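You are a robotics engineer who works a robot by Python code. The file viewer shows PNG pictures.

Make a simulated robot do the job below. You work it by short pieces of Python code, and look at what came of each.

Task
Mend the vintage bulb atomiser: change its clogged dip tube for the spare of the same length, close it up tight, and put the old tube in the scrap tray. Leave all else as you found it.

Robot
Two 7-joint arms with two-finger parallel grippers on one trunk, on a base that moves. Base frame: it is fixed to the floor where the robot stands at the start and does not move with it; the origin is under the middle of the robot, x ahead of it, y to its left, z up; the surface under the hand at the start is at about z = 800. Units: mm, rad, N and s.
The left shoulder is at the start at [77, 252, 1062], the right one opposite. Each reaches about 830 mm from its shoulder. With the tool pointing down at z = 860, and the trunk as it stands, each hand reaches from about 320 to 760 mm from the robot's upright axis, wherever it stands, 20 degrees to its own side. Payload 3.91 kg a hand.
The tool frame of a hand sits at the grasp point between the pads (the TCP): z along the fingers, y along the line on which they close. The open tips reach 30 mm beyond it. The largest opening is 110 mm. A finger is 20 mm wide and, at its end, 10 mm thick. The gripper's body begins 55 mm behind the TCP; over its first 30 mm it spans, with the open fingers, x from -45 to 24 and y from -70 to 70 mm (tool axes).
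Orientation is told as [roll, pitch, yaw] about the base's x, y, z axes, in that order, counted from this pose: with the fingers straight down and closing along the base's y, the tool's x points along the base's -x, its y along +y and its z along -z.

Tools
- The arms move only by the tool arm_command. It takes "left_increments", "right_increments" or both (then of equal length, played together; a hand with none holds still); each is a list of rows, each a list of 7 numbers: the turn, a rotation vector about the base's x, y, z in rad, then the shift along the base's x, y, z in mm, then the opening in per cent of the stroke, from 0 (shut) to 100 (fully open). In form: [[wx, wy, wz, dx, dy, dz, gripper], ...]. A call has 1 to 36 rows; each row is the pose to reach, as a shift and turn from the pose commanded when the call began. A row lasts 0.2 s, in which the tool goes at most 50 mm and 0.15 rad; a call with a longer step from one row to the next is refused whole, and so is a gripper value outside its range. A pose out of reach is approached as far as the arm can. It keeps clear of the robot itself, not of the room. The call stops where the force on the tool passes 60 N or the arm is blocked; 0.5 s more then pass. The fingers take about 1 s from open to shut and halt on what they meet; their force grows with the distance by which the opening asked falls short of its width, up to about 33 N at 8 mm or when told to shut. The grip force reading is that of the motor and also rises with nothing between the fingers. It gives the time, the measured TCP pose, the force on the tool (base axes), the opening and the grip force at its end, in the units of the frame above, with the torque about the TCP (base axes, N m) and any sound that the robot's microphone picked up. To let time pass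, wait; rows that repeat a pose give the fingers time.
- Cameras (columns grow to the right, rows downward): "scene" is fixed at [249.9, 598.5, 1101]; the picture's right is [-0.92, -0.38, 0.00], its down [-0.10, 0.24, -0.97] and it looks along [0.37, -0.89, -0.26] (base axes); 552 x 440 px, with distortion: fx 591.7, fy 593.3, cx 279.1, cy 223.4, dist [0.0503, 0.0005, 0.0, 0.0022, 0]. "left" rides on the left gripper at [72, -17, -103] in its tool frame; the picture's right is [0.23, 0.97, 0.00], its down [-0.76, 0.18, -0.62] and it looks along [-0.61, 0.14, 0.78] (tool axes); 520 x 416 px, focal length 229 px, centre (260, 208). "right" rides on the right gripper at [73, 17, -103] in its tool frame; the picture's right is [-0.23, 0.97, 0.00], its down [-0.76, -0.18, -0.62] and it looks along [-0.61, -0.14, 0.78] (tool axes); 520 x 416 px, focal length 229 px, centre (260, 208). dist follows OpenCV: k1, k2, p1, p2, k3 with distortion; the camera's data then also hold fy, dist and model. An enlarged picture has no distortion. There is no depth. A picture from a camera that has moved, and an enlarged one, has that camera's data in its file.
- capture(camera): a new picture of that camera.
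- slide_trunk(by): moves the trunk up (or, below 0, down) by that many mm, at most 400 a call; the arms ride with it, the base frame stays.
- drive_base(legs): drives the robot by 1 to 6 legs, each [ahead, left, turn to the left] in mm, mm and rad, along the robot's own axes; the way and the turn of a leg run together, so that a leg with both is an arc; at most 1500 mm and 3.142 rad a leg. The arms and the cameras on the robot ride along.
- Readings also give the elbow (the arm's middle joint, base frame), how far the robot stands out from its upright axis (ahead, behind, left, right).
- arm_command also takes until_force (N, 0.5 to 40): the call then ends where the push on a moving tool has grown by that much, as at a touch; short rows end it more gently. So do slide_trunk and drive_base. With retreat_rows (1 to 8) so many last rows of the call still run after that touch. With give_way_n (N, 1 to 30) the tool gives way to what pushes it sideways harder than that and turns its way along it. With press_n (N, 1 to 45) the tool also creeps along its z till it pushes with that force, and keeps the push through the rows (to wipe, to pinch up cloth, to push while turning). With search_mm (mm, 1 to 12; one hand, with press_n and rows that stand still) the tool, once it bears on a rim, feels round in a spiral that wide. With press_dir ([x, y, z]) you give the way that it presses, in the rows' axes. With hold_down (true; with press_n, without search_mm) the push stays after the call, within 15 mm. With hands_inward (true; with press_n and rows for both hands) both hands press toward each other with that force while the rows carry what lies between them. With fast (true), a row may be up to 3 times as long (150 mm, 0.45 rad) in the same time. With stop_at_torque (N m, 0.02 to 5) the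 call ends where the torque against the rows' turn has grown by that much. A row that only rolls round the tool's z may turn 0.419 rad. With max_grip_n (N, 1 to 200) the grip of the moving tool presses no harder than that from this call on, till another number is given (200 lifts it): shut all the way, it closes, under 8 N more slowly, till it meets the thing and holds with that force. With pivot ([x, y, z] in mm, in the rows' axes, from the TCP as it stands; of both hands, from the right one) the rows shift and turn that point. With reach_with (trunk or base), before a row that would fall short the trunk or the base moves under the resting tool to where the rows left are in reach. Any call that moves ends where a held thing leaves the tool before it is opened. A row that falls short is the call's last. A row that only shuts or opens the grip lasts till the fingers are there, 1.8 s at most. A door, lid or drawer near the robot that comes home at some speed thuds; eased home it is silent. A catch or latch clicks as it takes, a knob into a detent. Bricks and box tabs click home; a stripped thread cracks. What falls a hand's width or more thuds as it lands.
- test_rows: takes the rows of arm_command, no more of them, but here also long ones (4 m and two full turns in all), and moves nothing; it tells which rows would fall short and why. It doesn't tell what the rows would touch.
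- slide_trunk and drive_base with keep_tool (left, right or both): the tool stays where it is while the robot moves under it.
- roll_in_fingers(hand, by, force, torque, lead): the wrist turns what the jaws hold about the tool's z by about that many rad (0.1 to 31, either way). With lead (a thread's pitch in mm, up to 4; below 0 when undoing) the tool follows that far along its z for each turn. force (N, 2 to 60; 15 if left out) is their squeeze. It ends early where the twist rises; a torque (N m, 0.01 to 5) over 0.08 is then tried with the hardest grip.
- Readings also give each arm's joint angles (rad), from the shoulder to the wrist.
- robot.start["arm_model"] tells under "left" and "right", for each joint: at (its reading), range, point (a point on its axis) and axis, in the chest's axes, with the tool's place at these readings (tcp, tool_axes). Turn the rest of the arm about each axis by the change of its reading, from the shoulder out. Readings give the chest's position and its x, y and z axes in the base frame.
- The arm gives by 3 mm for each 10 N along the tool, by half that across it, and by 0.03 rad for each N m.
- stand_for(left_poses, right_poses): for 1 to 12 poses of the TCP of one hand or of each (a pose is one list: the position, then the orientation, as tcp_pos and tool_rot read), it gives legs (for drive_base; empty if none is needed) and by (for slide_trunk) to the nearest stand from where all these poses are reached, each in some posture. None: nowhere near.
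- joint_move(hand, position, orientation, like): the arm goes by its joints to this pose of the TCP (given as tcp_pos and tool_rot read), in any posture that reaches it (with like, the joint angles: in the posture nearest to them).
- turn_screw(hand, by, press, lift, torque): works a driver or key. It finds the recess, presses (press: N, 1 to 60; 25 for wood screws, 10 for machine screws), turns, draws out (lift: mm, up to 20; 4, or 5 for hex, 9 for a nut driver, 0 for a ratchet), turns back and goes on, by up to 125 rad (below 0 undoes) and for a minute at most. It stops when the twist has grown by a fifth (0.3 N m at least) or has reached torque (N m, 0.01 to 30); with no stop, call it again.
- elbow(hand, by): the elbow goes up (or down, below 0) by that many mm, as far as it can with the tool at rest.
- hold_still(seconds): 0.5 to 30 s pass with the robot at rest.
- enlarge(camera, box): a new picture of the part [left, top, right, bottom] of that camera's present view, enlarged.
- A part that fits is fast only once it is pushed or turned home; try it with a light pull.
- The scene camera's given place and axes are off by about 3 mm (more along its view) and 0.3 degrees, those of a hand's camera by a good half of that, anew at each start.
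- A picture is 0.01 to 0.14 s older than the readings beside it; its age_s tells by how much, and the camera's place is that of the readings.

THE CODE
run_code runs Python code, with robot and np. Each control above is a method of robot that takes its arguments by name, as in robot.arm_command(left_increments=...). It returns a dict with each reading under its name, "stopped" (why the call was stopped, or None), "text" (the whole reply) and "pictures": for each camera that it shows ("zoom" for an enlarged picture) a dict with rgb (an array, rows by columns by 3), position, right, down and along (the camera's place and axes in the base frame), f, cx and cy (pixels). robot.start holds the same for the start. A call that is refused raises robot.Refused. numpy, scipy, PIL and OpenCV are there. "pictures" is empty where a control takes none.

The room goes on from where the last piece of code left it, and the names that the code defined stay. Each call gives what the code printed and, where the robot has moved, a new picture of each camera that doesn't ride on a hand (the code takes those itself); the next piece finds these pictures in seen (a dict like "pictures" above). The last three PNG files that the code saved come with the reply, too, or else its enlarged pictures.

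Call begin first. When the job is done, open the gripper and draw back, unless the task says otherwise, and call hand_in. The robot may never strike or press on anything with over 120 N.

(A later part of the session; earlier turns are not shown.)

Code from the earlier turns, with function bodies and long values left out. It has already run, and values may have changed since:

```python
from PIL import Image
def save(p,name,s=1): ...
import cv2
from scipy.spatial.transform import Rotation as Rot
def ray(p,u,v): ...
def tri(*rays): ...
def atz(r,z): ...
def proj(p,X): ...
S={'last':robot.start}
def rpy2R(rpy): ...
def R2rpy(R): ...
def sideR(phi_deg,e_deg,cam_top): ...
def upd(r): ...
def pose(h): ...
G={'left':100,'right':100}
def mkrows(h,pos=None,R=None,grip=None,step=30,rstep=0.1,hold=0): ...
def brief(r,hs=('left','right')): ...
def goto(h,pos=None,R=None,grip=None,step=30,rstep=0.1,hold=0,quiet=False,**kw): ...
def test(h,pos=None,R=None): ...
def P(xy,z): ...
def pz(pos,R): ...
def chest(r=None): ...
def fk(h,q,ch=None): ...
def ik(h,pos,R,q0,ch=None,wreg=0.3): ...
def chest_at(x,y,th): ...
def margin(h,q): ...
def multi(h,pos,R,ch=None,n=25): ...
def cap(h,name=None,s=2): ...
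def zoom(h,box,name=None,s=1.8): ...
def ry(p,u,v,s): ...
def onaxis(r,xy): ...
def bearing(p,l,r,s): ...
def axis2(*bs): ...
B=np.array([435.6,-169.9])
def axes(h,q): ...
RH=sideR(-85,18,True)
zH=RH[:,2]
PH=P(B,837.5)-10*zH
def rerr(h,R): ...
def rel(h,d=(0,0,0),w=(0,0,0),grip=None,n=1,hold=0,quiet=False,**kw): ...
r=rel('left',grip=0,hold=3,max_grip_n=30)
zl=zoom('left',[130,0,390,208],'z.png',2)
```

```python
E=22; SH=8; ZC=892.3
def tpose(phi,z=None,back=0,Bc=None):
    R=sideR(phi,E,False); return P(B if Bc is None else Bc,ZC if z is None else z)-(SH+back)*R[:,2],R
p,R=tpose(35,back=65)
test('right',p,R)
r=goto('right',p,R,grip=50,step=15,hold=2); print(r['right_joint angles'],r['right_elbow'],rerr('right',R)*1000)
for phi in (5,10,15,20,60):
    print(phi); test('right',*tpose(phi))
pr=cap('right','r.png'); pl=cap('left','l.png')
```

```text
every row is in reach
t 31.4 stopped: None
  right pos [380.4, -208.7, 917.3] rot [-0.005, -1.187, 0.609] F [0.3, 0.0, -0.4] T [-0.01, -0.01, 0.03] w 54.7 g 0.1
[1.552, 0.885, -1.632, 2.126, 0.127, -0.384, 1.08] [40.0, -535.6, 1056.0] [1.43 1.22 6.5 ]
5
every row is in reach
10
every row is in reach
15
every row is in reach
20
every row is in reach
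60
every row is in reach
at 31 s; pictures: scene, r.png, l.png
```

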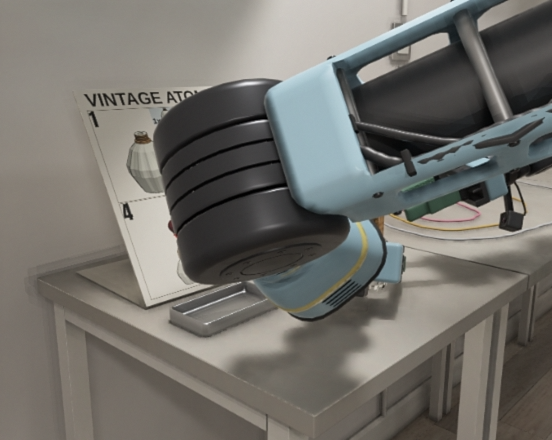

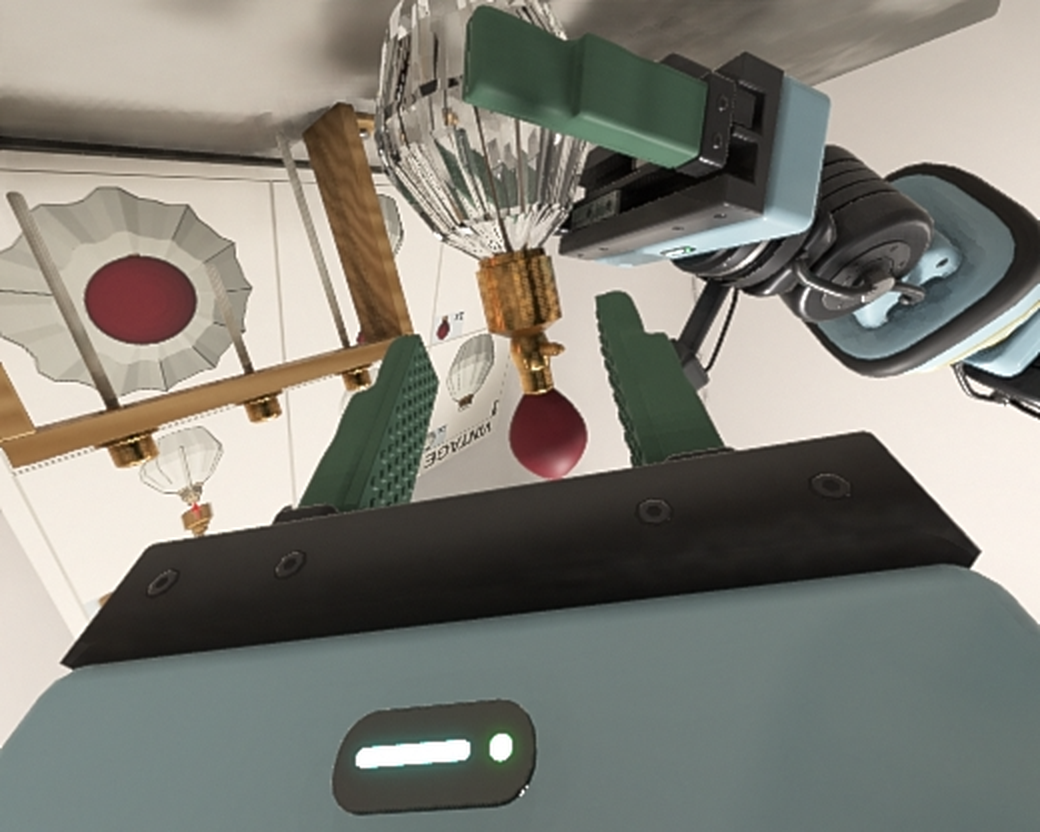

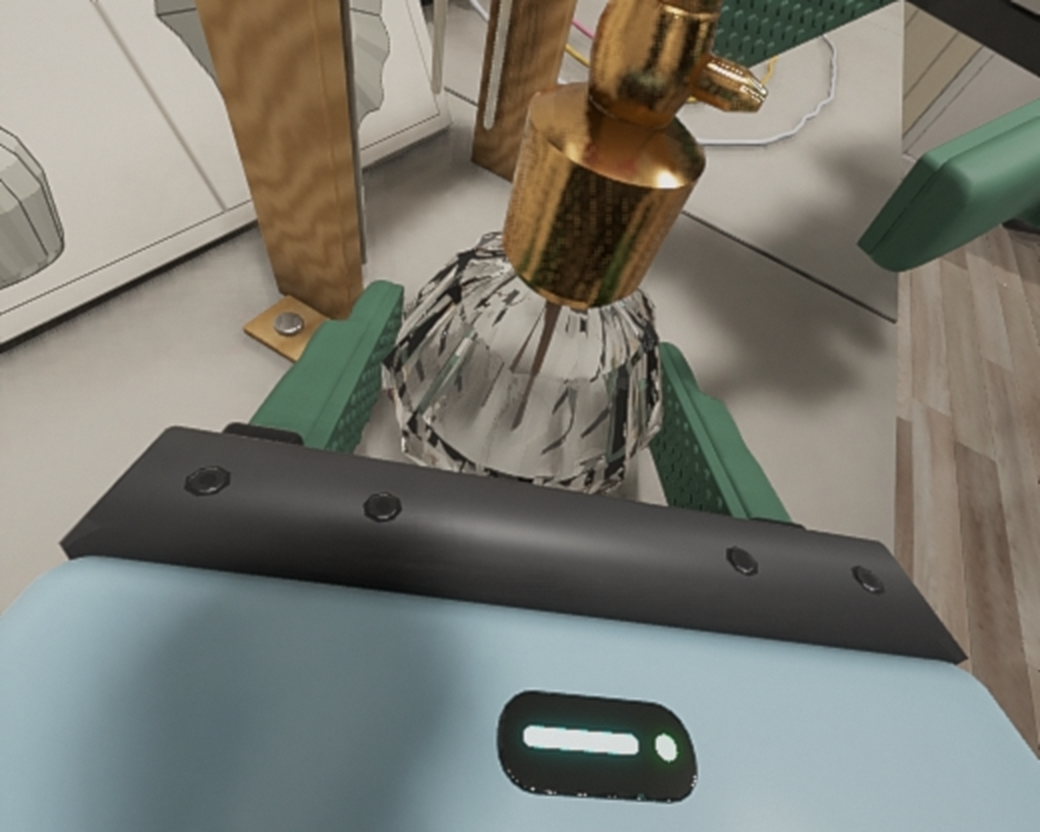

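```python
from PIL import ImageDraw
def zoom_at(h,X,half):
    p=cap(h); o=p['position']; X=np.array(X,float)
    m=X[:2]-o[:2]; m/=np.linalg.norm(m); rt=np.array([m[1],-m[0],0])
    c=np.array([proj(p,X+a*half[0]*rt+[0,0,b*half[1]]) for a in(-1,1) for b in(-1,1)])
    H,W=p['rgb'].shape[:2]
    l,t=np.maximum(c.min(0),0); r_,b=np.minimum(c.max(0),[W,H])
    return zoom(h,[l,t,r_,b]),rt
def rect(z,X,rt,half,ppm,grid=5,lines=True):
    X=np.array(X,float); W=int(2*half[0]*ppm);H=int(2*half[1]*ppm)
    u=(np.arange(W)-W/2)/ppm; v=(H/2-np.arange(H))/ppm
    pts=X+u[None,:,None]*rt+v[:,None,None]*np.array([0,0,1.])-z['position']
    d=pts@z['along']
    mx=(z['cx']+z['f']*(pts@z['right'])/d).astype('float32'); my=(z['cy']+z['f']*(pts@z['down'])/d).astype('float32')
    raw=cv2.remap(z['rgb'].astype('uint8'),mx,my,cv2.INTER_CUBIC)
    im=Image.fromarray(raw); dr=ImageDraw.Draw(im)
    for k in np.arange(-200,201,grid):
        x=W/2+k*ppm
        if 0<=x<W: dr.line([x,0,x,10],fill=(0,255,255)); dr.text((x+2,10),str(k),fill=(0,255,255))
    for k in np.arange(700,1300,grid):
        y=H/2-(k-X[2])*ppm
        if 0<=y<H: dr.line([0,y,10,y],fill=(0,255,255)); dr.text((12,y-5),str(k),fill=(0,255,255)); dr.line([W/2-4,y,W/2+4,y],fill=(0,255,255))
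    if lines:
        for y in range(0,H,8): dr.point([W/2,y],fill=(0,255,255))
    return im,raw
def views(X,half=(28,30),ppm=10,hs=('left','right'),name='v.png',grid=5):
    ims=[];out={}
    for h in hs:
        z,rt=zoom_at(h,X,half); im,raw=rect(z,X,rt,half,ppm,grid); ims.append(im); out[h]=(z,rt,raw)
    W=sum(i.width for i in ims); c=Image.new('RGB',(W,ims[0].height)); x=0
    for i in ims: c.paste(i,(x,0)); x+=i.width
    if name: c.save(name)
    out['im']=c
    return out
V0=views(P(B,895)); print(V0['left'][1],V0['right'][1])
```

```text
[-0.99  0.12  0.  ] [ 0.5  -0.87  0.  ]
at 31 s; pictures: v.png
```

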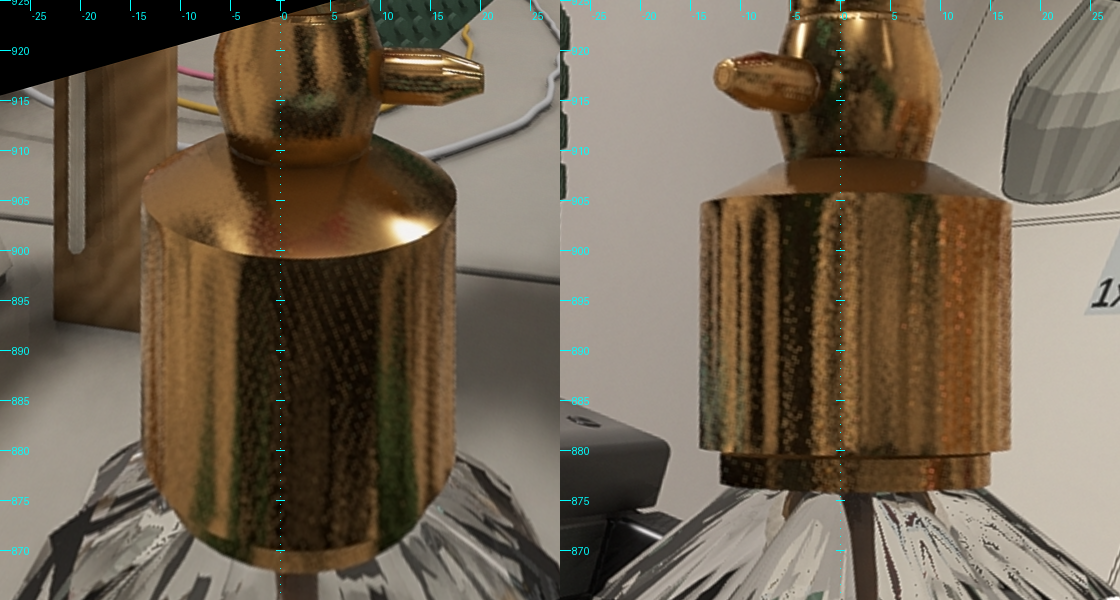

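```python
B=np.array([435.3,-171.0])
p,R=tpose(35); r=goto('right',p,R,step=10,until_force=4,hold=1); print(p,rerr('right',R)*1000)
pr=cap('right','r.png'); pl=cap('left','l.png')
V=views(P(B,893),half=(40,35),ppm=7)
```

```text
t 34.4 stopped: None
  right pos [428.5, -173.3, 897.6] rot [-0.003, -1.187, 0.613] F [-1.4, 0.3, 0.3] T [-0.02, 0.03, -0.02] w 54.7 g 0.0
[ 429.22 -175.25  895.3 ] [0.82 0.79 0.65]
at 34 s; pictures: scene, r.png, l.png, v.png
```

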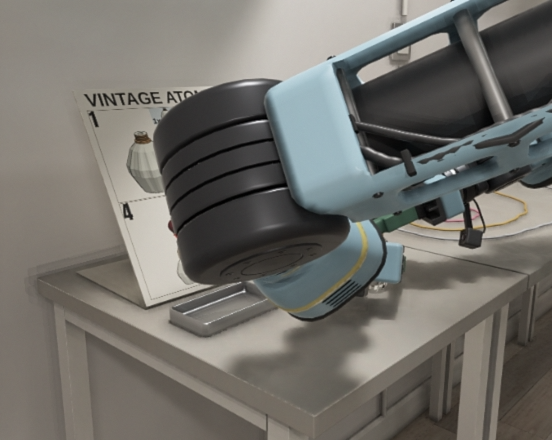

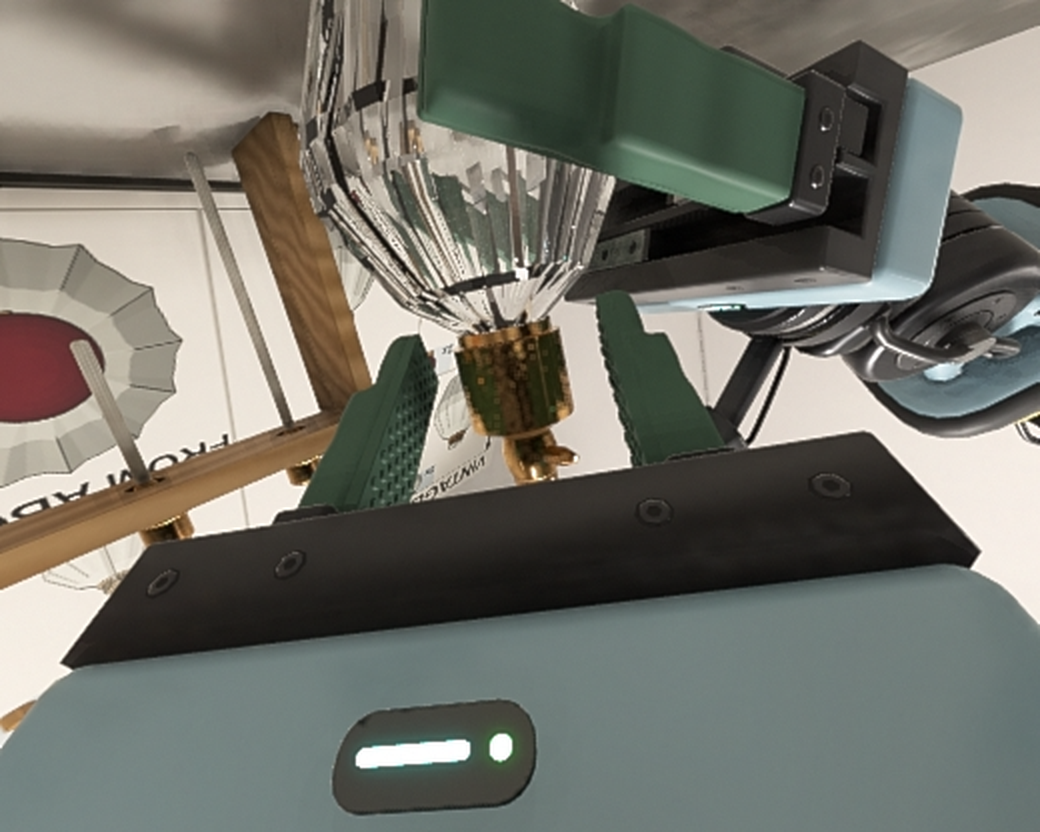

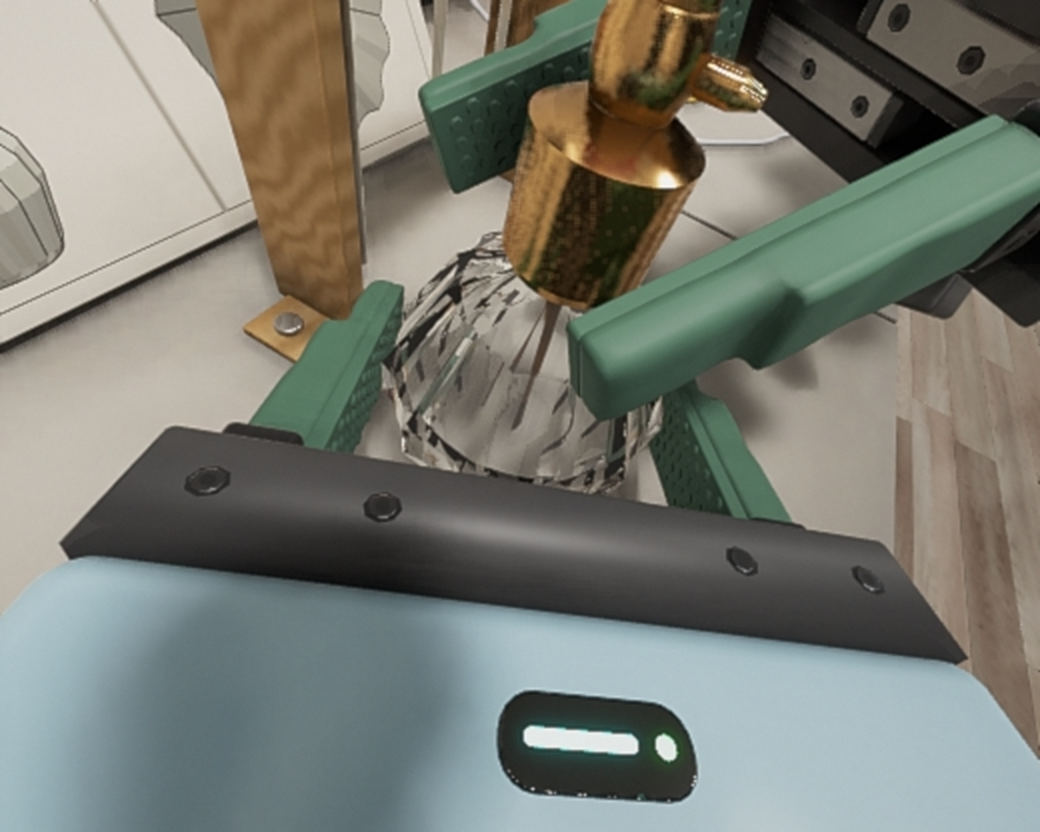

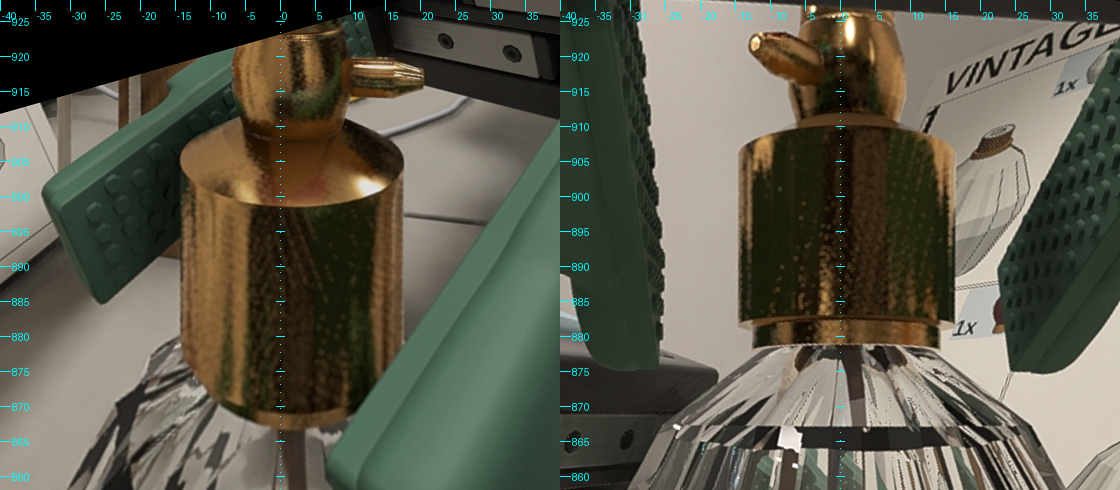

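```python
def settle(h,p,R,tol=0.5,rtol=0.005,it=4,gain=0.8,quiet=False,**kw):
    for i in range(it):
        d=np.array(p)-pose(h)[0]; w=rerr(h,R)
        if np.linalg.norm(d)<tol and np.linalg.norm(w)<rtol: break
        r=rel(h,gain*d,gain*w,hold=2,quiet=True,**kw)
        if not quiet: print('   res',np.array(p)-pose(h)[0],rerr(h,R)*1000)
    return np.array(p)-pose(h)[0]
def forces(t=0.5,quiet=False):
    r=upd(robot.hold_still(seconds=t))
    o={h:np.array(r.get(h+'_mean force',r[h+'_contact_force'])) for h in('left','right')}
    if not quiet:
        for h in ('left','right'): print('  ',h,'pos',r[h+'_tcp_pos'],'F',o[h],'T',r[h+'_wrist_torque'],'w',r[h+'_width'])
    return o
settle('right',p,R)
forces()
r=rel('right',grip=0,hold=3,max_grip_n=10)
forces()
```

```text
res [-1.28  0.55  1.3 ] [0.82 0.79 0.65]
   res [ 1.02  0.45 -0.  ] [0.82 0.79 0.65]
   res [1.02 0.45 0.2 ] [0.82 0.79 0.65]
   res [ 0.02 -0.05 -1.7 ] [0.82 0.79 0.65]
   left pos [434.7, -161.3, 840.0] F [-0.22 -0.19  0.38] T [0.0, 0.0, 0.01] w 78.2
   right pos [429.1, -175.0, 897.0] F [0.1  0.03 0.14] T [0.0, 0.02, 0.0] w 54.7
t 40.4 stopped: None
  right pos [429.2, -173.5, 896.6] rot [0.004, -1.187, 0.61] F [-0.8, 3.5, 0.7] T [0.0, -0.01, -0.04] w 29.9 g 9.6
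   left pos [434.9, -161.6, 840.2] F [ 0.47 -1.74  1.41] T [0.04, 0.05, 0.04] w 77.9
   right pos [429.2, -173.5, 896.6] F [-0.98  2.54 -0.17] T [0.01, 0.02, -0.01] w 29.9
at 41 s; pictures: scene
```

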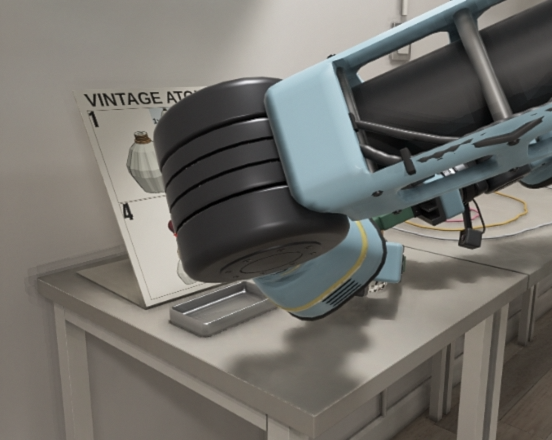

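```python
B=np.array([434.2,-169.4])
def hubpos(h='right'):
    p,R=pose(h); return p+SH*R[:,2]
def phi_now(h='right'):
    z=pose(h)[1][:,2]; return np.degrees(np.arctan2(z[1],z[0]))
def arc(phi,z=None,grip=None,dstep=0.1,hold=0,quiet=False,Bc=None,**kw):
    # sweep about the bottle axis; errors of the present pose are blended out
    p0,Rc=pose('right'); f0=phi_now(); h0=hubpos()
    pt,Rt=tpose(phi,z,Bc=Bc); ht=pt+SH*Rt[:,2]
    w=Rot.from_matrix(Rt@Rc.T).as_rotvec()
    n=max(1,int(np.ceil(np.linalg.norm(w)/dstep)))
    if grip is not None: G['right']=grip
    rows=[]
    for k in range(1,n+1):
        s=k/n; Rk=Rot.from_rotvec(w*s).as_matrix()@Rc
        pk=h0+(ht-h0)*s-SH*Rk[:,2]
        rows.append([float(v) for v in (*(w*s),*(pk-p0),G['right'])])
    rows+=[rows[-1]]*hold
    r=upd(robot.arm_command(right_increments=rows,**kw))
    if not quiet: brief(r,('right',)); print('   phi',round(phi_now(),1),'hub',hubpos())
    return r
rel('right',grip=42,hold=1,quiet=True)
arc(58,hold=2,until_force=5)
rel('right',grip=0,hold=3,max_grip_n=10); forces(); print('hub',hubpos(),phi_now())
cap('right','r1.png'); cap('left','l1.png')
rel('right',grip=42,hold=1,quiet=True)
arc(14,hold=2,until_force=5)
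rel('right',grip=0,hold=3,max_grip_n=10); forces(); print('hub',hubpos(),phi_now())
cap('right','r2.png')
```

```text
t 43.1 stopped: None
  right pos [430.5, -176.3, 894.8] rot [0.001, -1.187, 1.006] F [-0.8, 0.4, -0.8] T [0.01, -0.02, -0.01] w 46.1 g 0.0
   phi 57.7 hub [ 434.46 -170.03  891.8 ]
t 45.3 stopped: None
  right pos [431.0, -176.3, 894.8] rot [-0.001, -1.187, 1.008] F [1.7, -1.3, -0.5] T [-0.02, 0.0, -0.03] w 29.9 g 9.6
   left pos [434.7, -161.0, 840.6] F [-1.27  1.06 -0.33] T [-0.08, 0.01, 0.0] w 77.9
   right pos [431.0, -176.3, 894.8] F [ 1.25 -2.04  0.12] T [0.02, 0.02, 0.02] w 29.9
hub [ 434.96 -170.03  891.8 ] 57.692354659365314
t 48.8 stopped: None
  right pos [426.2, -171.3, 896.0] rot [0.013, -1.188, 0.232] F [1.6, -0.2, 0.1] T [-0.02, -0.01, 0.02] w 45.8 g 0.0
   phi 14.1 hub [ 433.4  -169.49  893.01]
t 51.0 stopped: None
  right pos [426.9, -171.4, 893.8] rot [0.019, -1.189, 0.23] F [-0.5, 3.0, -0.9] T [0.01, -0.06, 0.0] w 30.2 g 8.6
   left pos [436.1, -161.2, 839.6] F [-0.25 -1.21  0.86] T [0.04, 0.01, 0.01] w 77.9
   right pos [426.9, -171.4, 893.8] F [ 0.06  2.86 -0.08] T [0.03, -0.04, 0.02] w 30.2
hub [ 434.1  -169.58  890.82] 14.223173107640422
at 52 s; pictures: scene, r1.png, l1.png, r2.png
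```

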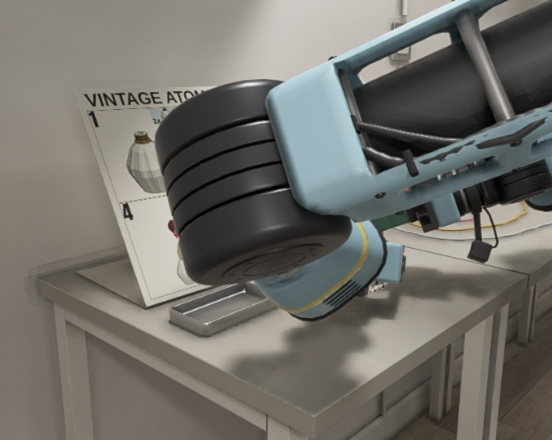

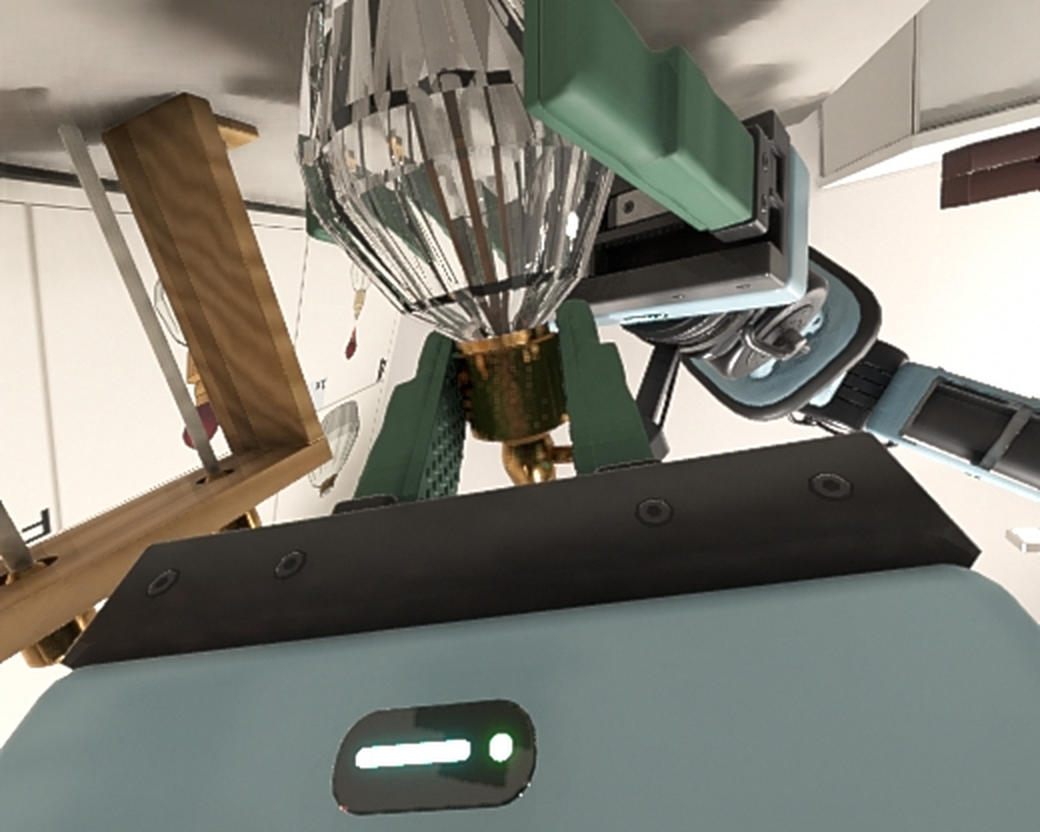

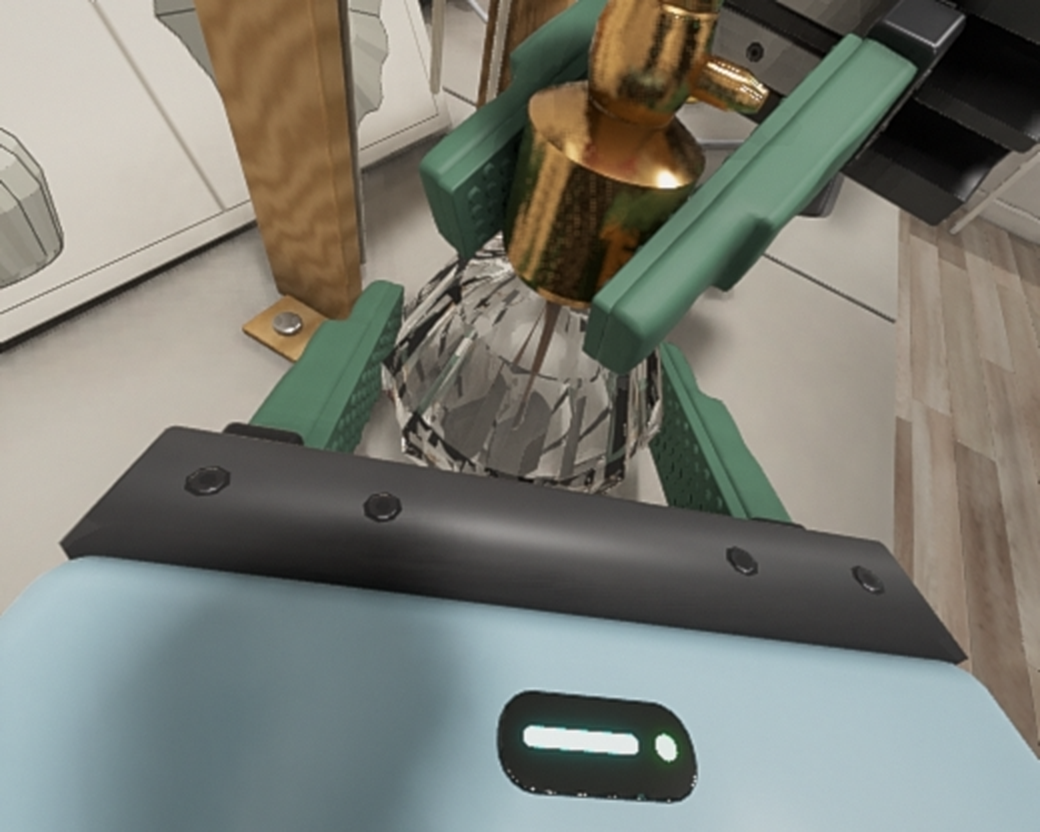

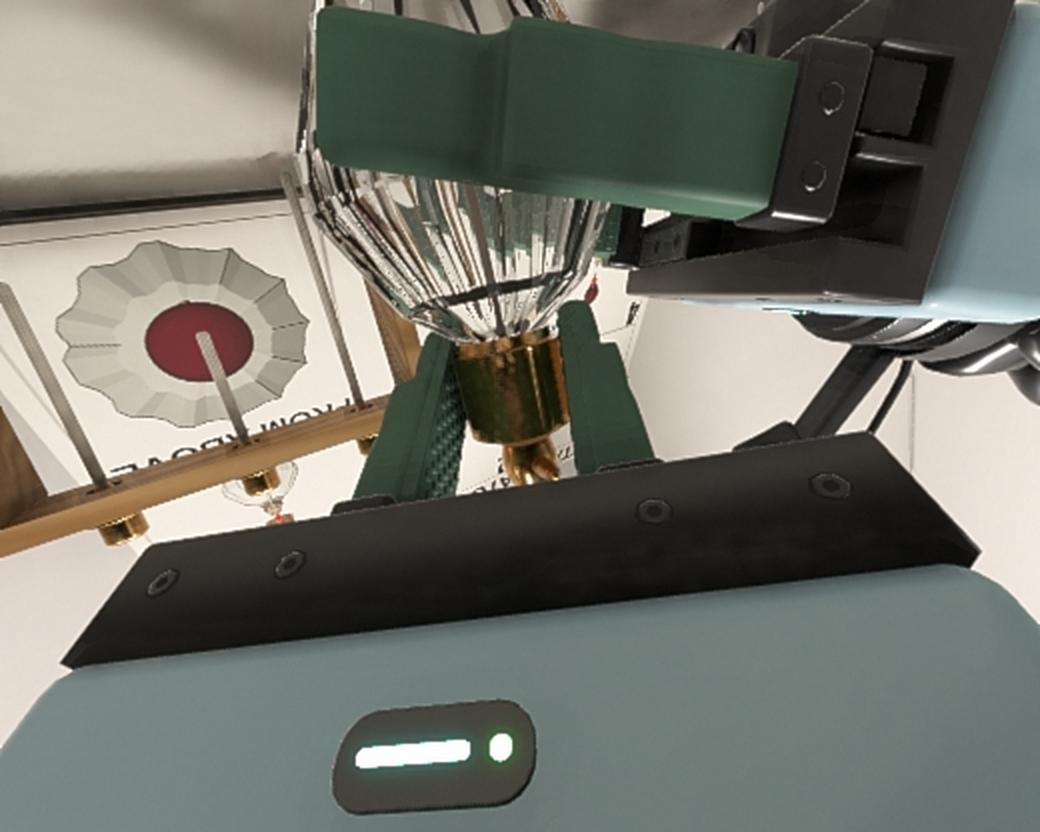

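```python
B=np.array([436.2,-168.4])
def tq(r=None):
    r=r or S['last']; o=[]
    for h in ('right','left'):
        p=np.array(r[h+'_tcp_pos']); F=np.array(r[h+'_contact_force']); T=np.array(r[h+'_wrist_torque'])
        o.append(round(float(T[2]+np.cross((p-P(B,p[2]))/1000,F)[2]),3))
    return o
rel('right',grip=42,hold=1,quiet=True)
arc(14,hold=2)
rel('right',grip=0,hold=3,max_grip_n=200); forces()
def turn(dphi,dz=0,dxy=(0,0),dstep=0.08,hold=0,**kw):
    # turn the gripped collar about the vertical axis through B, relative to the commanded pose
    p0=pose('right')[0]; piv=P(B,p0[2])-p0
    a=np.radians(dphi); n=max(1,int(np.ceil(abs(a)/dstep))); rows=[]
    for k in range(1,n+1):
        s=k/n; w=np.array([0,0,a*s]); d=piv-Rot.from_rotvec(w).apply(piv)+s*np.array([dxy[0],dxy[1],dz])
        rows.append([float(v) for v in (*w,*d,G['right'])])
    rows+=[rows[-1]]*hold
    return upd(robot.arm_command(right_increments=rows,**kw))
def st(r): print('phi',round(phi_now(),1),'hub',hubpos(),'F',r['right_contact_force'],'tq',tq(r),'w',r['right_width'],r['left_width'],r['stopped'], [l for l in r['text'].split('\n') if 'sound' in l.lower() or 'heard' in l.lower()])
for i in range(5):
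    r=turn(2.5,hold=1,stop_at_torque=1.0); st(r)
    if r['stopped']: break
pl=cap('left','l.png')
```

```text
t 53.0 stopped: None
  right pos [428.7, -170.0, 894.4] rot [-0.008, -1.183, 0.255] F [-0.4, 0.2, -0.6] T [0.0, 0.01, 0.0] w 46.8 g 0.1
   phi 14.1 hub [ 435.88 -168.19  891.37]
t 54.4 stopped: None
  right pos [428.6, -169.9, 894.4] rot [-0.006, -1.183, 0.253] F [-0.4, 0.3, 0.0] T [0.01, -0.03, -0.05] w 30.0 g 33.3
   left pos [436.0, -161.0, 839.5] F [ 0.17 -0.57 -0.19] T [-0.05, -0.02, 0.04] w 77.9
   right pos [428.6, -169.9, 894.4] F [-0.1   0.53  0.37] T [-0.01, -0.01, -0.02] w 30.0
phi 16.1 hub [ 436.41 -169.25  893.36] F [0.4, 2.0, -0.3] tq [-0.223, 0.187] w 30.0 77.9 None []
phi 18.2 hub [ 436.53 -168.98  893.37] F [-0.4, 1.4, 0.7] tq [-0.251, 0.201] w 30.0 77.9 None []
phi 21.2 hub [ 436.6  -168.83  893.36] F [0.8, 1.1, 0.7] tq [-0.165, 0.287] w 30.0 77.9 None []
phi 23.4 hub [ 436.6  -168.76  893.37] F [2.5, 1.1, 0.5] tq [-0.239, 0.22] w 30.0 77.9 None []
phi 26.1 hub [ 436.95 -168.74  892.47] F [0.2, -0.3, 0.9] tq [-0.218, 0.207] w 30.0 77.9 None []
at 57 s; pictures: scene, l.png
```

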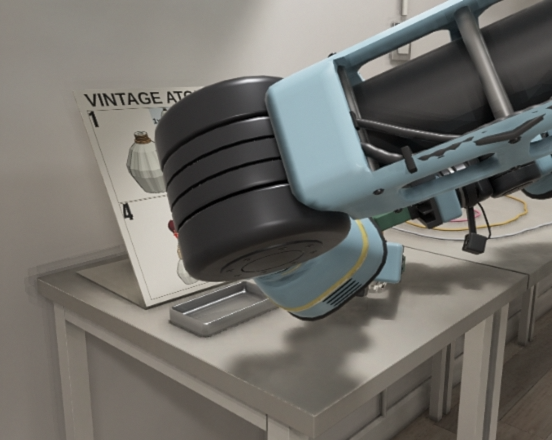

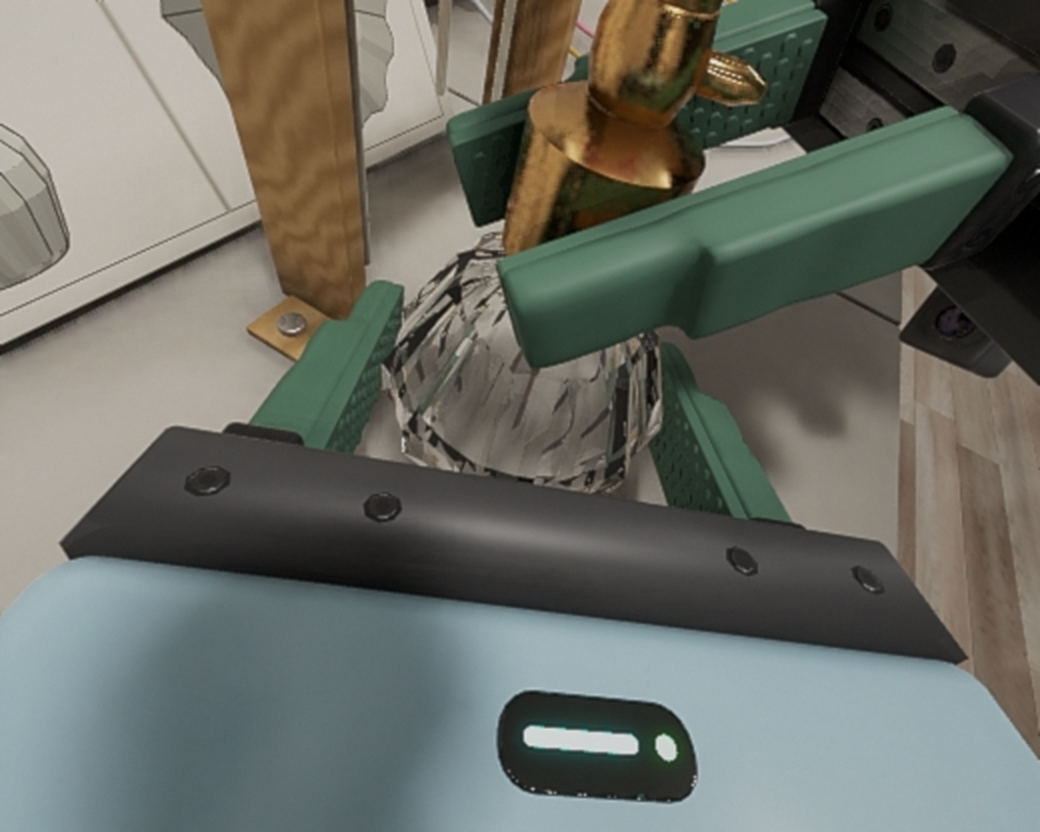

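```python
for i in range(6):
    r=turn(5.2,dz=0.05,hold=1,stop_at_torque=1.0); st(r)
    if r['stopped']: break
V=views(P(B,900),half=(28,28),ppm=10)
```

```text
phi 31.5 hub [ 436.91 -168.63  892.56] F [0.1, -1.1, 0.0] tq [-0.123, 0.173] w 30.0 77.9 None []
phi 36.7 hub [ 435.34 -167.68  892.17] F [-0.3, -0.7, 1.0] tq [-0.096, 0.116] w 30.0 77.9 None []
phi 42.1 hub [ 435.3  -167.64  892.17] F [0.1, -1.2, 2.1] tq [-0.042, 0.081] w 30.0 77.9 None []
phi 47.1 hub [ 436.44 -167.48  892.77] F [0.3, -0.3, 0.1] tq [0.003, -0.001] w 30.0 77.9 None []
phi 52.5 hub [ 436.41 -167.52  892.78] F [-0.2, -0.2, 0.1] tq [-0.0, -0.033] w 30.0 77.9 None []
phi 57.7 hub [ 435.95 -168.14  893.27] F [-1.4, 0.9, 1.1] tq [-0.052, 0.038] w 30.0 77.9 None []
at 62 s; pictures: scene, v.png
```

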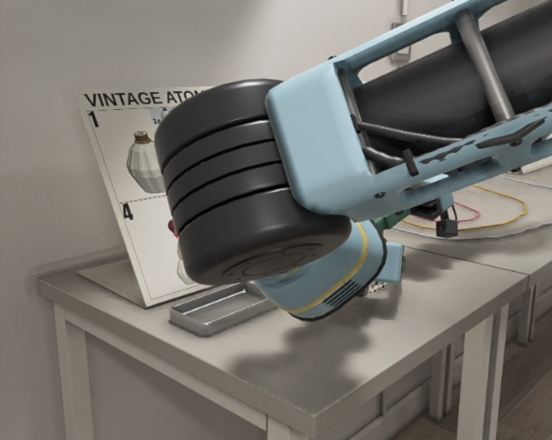

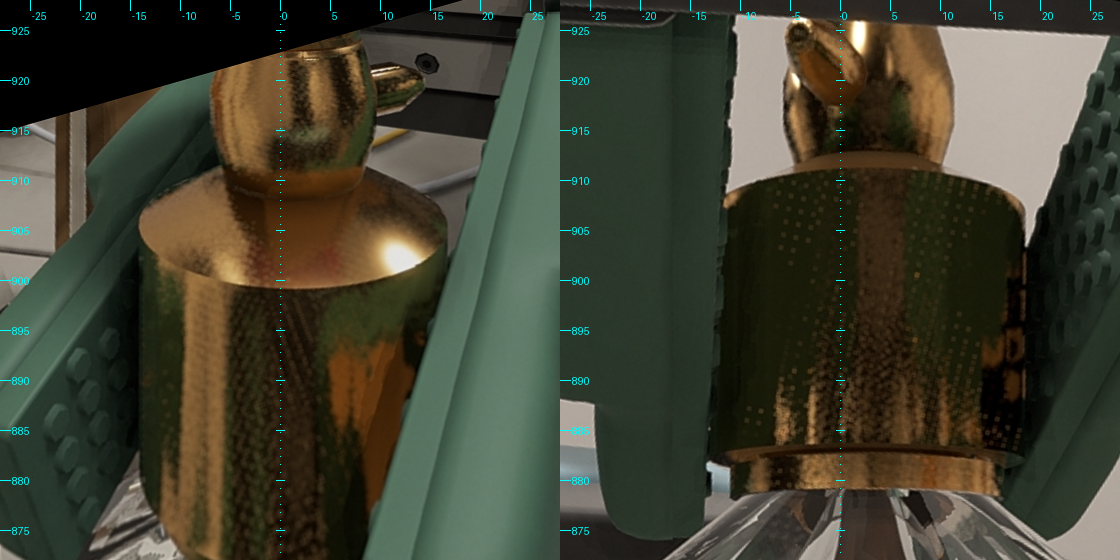

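```python
TOT=43.6; gaps=[]
def montage(ims,name,cols=4):
    w,h=ims[0].size; rows=(len(ims)+cols-1)//cols
    c=Image.new('RGB',(w*min(cols,len(ims)),h*rows))
    for i,im in enumerate(ims): c.paste(im,((i%cols)*w,(i//cols)*h))
    c.save(name)
def snap(lbl):
    im=views(P(B,900),half=(22,28),ppm=6,hs=('right',),name=None)['im']; ImageDraw.Draw(im).text((110,320),lbl,fill=(255,255,0)); return im
def stroke_out(z):
    global TOT
    rel('right',grip=42,hold=0,quiet=True)
    r=arc(14,z=z,hold=1,quiet=True)
    rel('right',grip=0,hold=1,max_grip_n=18,quiet=True)
    f0=phi_now()
    r=turn(58-f0,dz=0.3,hold=1,stop_at_torque=0.4); TOT+=phi_now()-f0
    print(round(TOT),end=' '); st(r); return r
ims=[snap(str(round(TOT)))]
for i in range(7):
    r=stroke_out(ZC+TOT/360*2.5); ims.append(snap(str(round(TOT))))
    if r['stopped']: break
montage(ims,'m.png')
```

```text
87 phi 57.8 hub [ 436.06 -168.82  892.52] F [2.6, -1.5, 1.1] tq [0.004, -0.005] w 29.6 77.8 None []
131 phi 58.1 hub [ 436.12 -167.3   894.9 ] F [0.0, 0.3, 0.9] tq [0.039, -0.02] w 30.6 77.8 None []
175 phi 58.1 hub [ 435.62 -170.7   894.62] F [-1.8, 2.0, 0.9] tq [-0.064, 0.046] w 29.5 78.0 None []
220 phi 58.2 hub [ 435.52 -167.89  893.43] F [2.5, 1.6, 0.2] tq [-0.023, 0.043] w 30.6 77.8 None []
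264 phi 58.1 hub [ 435.52 -167.99  894.32] F [-1.1, 2.0, -0.1] tq [-0.046, -0.038] w 29.7 77.7 None []
308 phi 58.1 hub [ 435.42 -167.81  895.49] F [0.3, -0.9, -0.6] tq [0.056, -0.001] w 30.4 77.6 None []
352 phi 58.3 hub [ 437.5  -167.08  893.43] F [-1.8, 0.0, 0.1] tq [-0.019, 0.02] w 29.9 77.5 None []
at 106 s; pictures: scene, m.png
```

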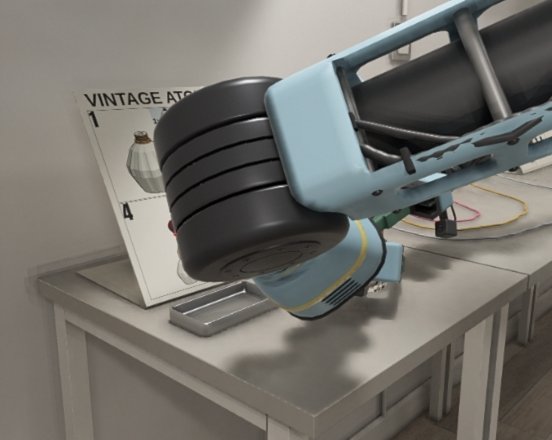

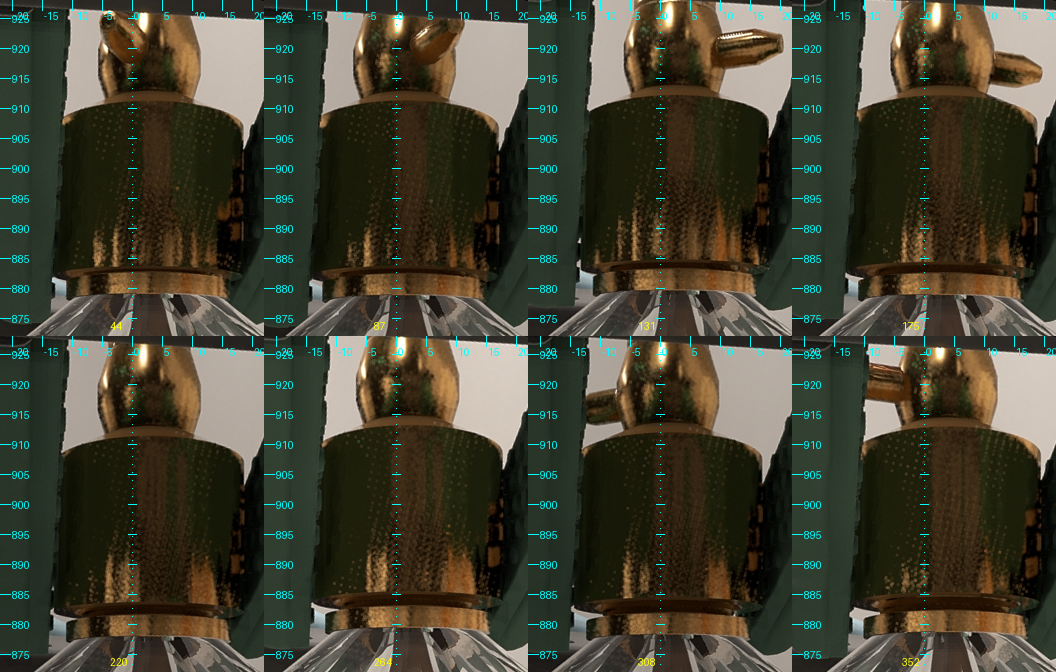

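```python
def pulltest(dz=3.0):
    f0=forces(quiet=True)['right']; z0=hubpos()[2]
    rel('right',(0,0,dz),n=2,hold=1,quiet=True)
    f1=forces(quiet=True); z1=hubpos()[2]
    print('     pull: dF',f1['right']-f0,'Fz',f1['right'][2],'left',f1['left'],'dz',round(z1-z0,1))
    return f1['right'][2]-f0[2],f1['right'][2]
print(pulltest()); rel('right',(0,0,-3),hold=1,quiet=True)
pl=cap('left','l.png')
```

```text
pull: dF [ 1.54 -0.86 -7.43] Fz -7.06 left [ 0.97 -0.04  3.23] dz 1.7
(np.float64(-7.43), np.float64(-7.06))
at 109 s; pictures: scene, l.png
```

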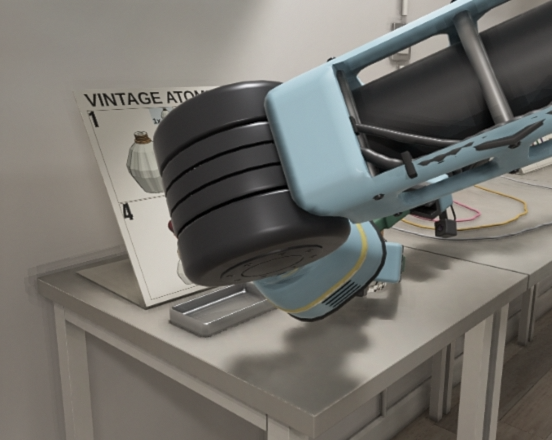

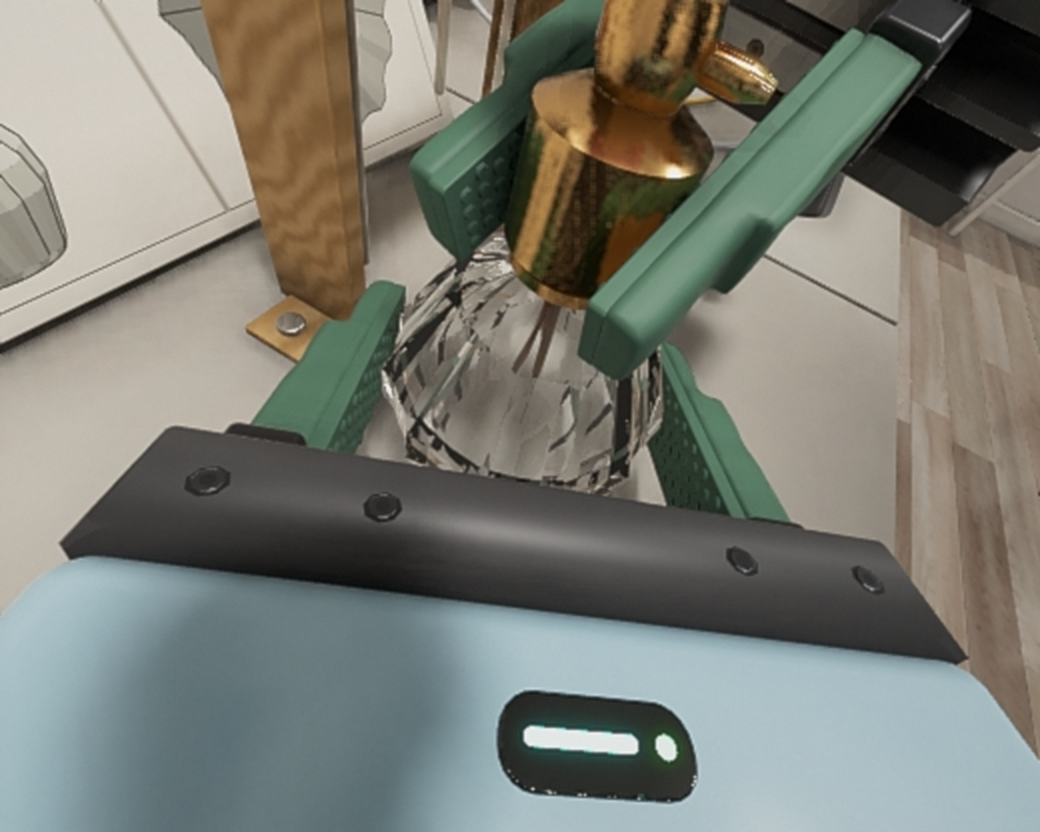

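```python
ims=[]; free=False
for i in range(8):
    r=stroke_out(ZC+TOT/360*2.0); ims.append(snap(str(round(TOT))))
    if r['stopped']: break
    d,f=pulltest(2.0)
    if f>-2.0:
        d,f=pulltest(2.0)
        if f>-2.0: free=True; break
        rel('right',(0,0,-2),hold=0,quiet=True)
    rel('right',(0,0,-2),hold=1,quiet=True)
print(free,TOT)
montage(ims,'m.png'); pl=cap('left','l.png')
```

```text
397 phi 58.2 hub [ 436.2  -169.39  895.2 ] F [-0.2, 2.2, -0.4] tq [-0.04, -0.023] w 30.1 77.4 None []
     pull: dF [-0.9   0.82 -3.72] Fz -3.88 left [ 0.9  -2.83  1.24] dz 0.4
441 phi 57.8 hub [ 437.36 -167.81  896.33] F [-0.3, 1.7, 0.0] tq [-0.046, -0.052] w 29.9 77.3 None []
     pull: dF [-0.15 -0.5  -5.7 ] Fz -5.42 left [-0.04 -0.53  1.33] dz -0.0
484 phi 57.9 hub [ 435.54 -167.92  893.7 ] F [0.4, 2.4, -0.3] tq [-0.019, 0.025] w 30.3 77.3 None []
     pull: dF [-1.18 -1.15 -5.76] Fz -5.53 left [-0.1  -0.94  2.36] dz 0.5
529 phi 58.2 hub [ 437.01 -168.8   896.  ] F [-1.1, 3.2, -0.5] tq [-0.017, 0.026] w 30.1 77.3 None []
     pull: dF [-0.05 -0.52 -5.58] Fz -5.63 left [ 0.93 -0.81  1.92] dz 0.5
573 phi 58.0 hub [ 436.53 -169.3   895.52] F [-1.3, 1.8, 0.0] tq [-0.006, 0.002] w 30.0 77.3 None []
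     pull: dF [-0.74 -0.74 -4.63] Fz -4.45 left [ 1.77 -1.33  2.19] dz -0.3
616 phi 57.3 hub [ 436.2  -167.45  895.61] F [-0.3, 0.5, -0.1] tq [-0.044, 0.06] w 29.8 77.3 None []
     pull: dF [ 1.39  0.35 -5.1 ] Fz -5.09 left [-1.86 -0.73  2.49] dz 0.5
661 phi 58.6 hub [ 435.26 -168.17  896.1 ] F [1.3, -0.6, 3.4] tq [0.001, -0.011] w 29.7 77.3 None []
     pull: dF [-0.48 -0.63 -8.87] Fz -5.69 left [-1.23  0.84  1.63] dz 0.5
704 phi 57.6 hub [ 434.87 -169.14  896.9 ] F [1.6, 0.0, 3.9] tq [-0.009, -0.038] w 30.3 77.3 None []
     pull: dF [-0.73  0.45 -5.98] Fz -2.34 left [0.06 0.19 2.8 ] dz 0.1
False 704.1716696205824
at 183 s; pictures: scene, m.png, l.png
```

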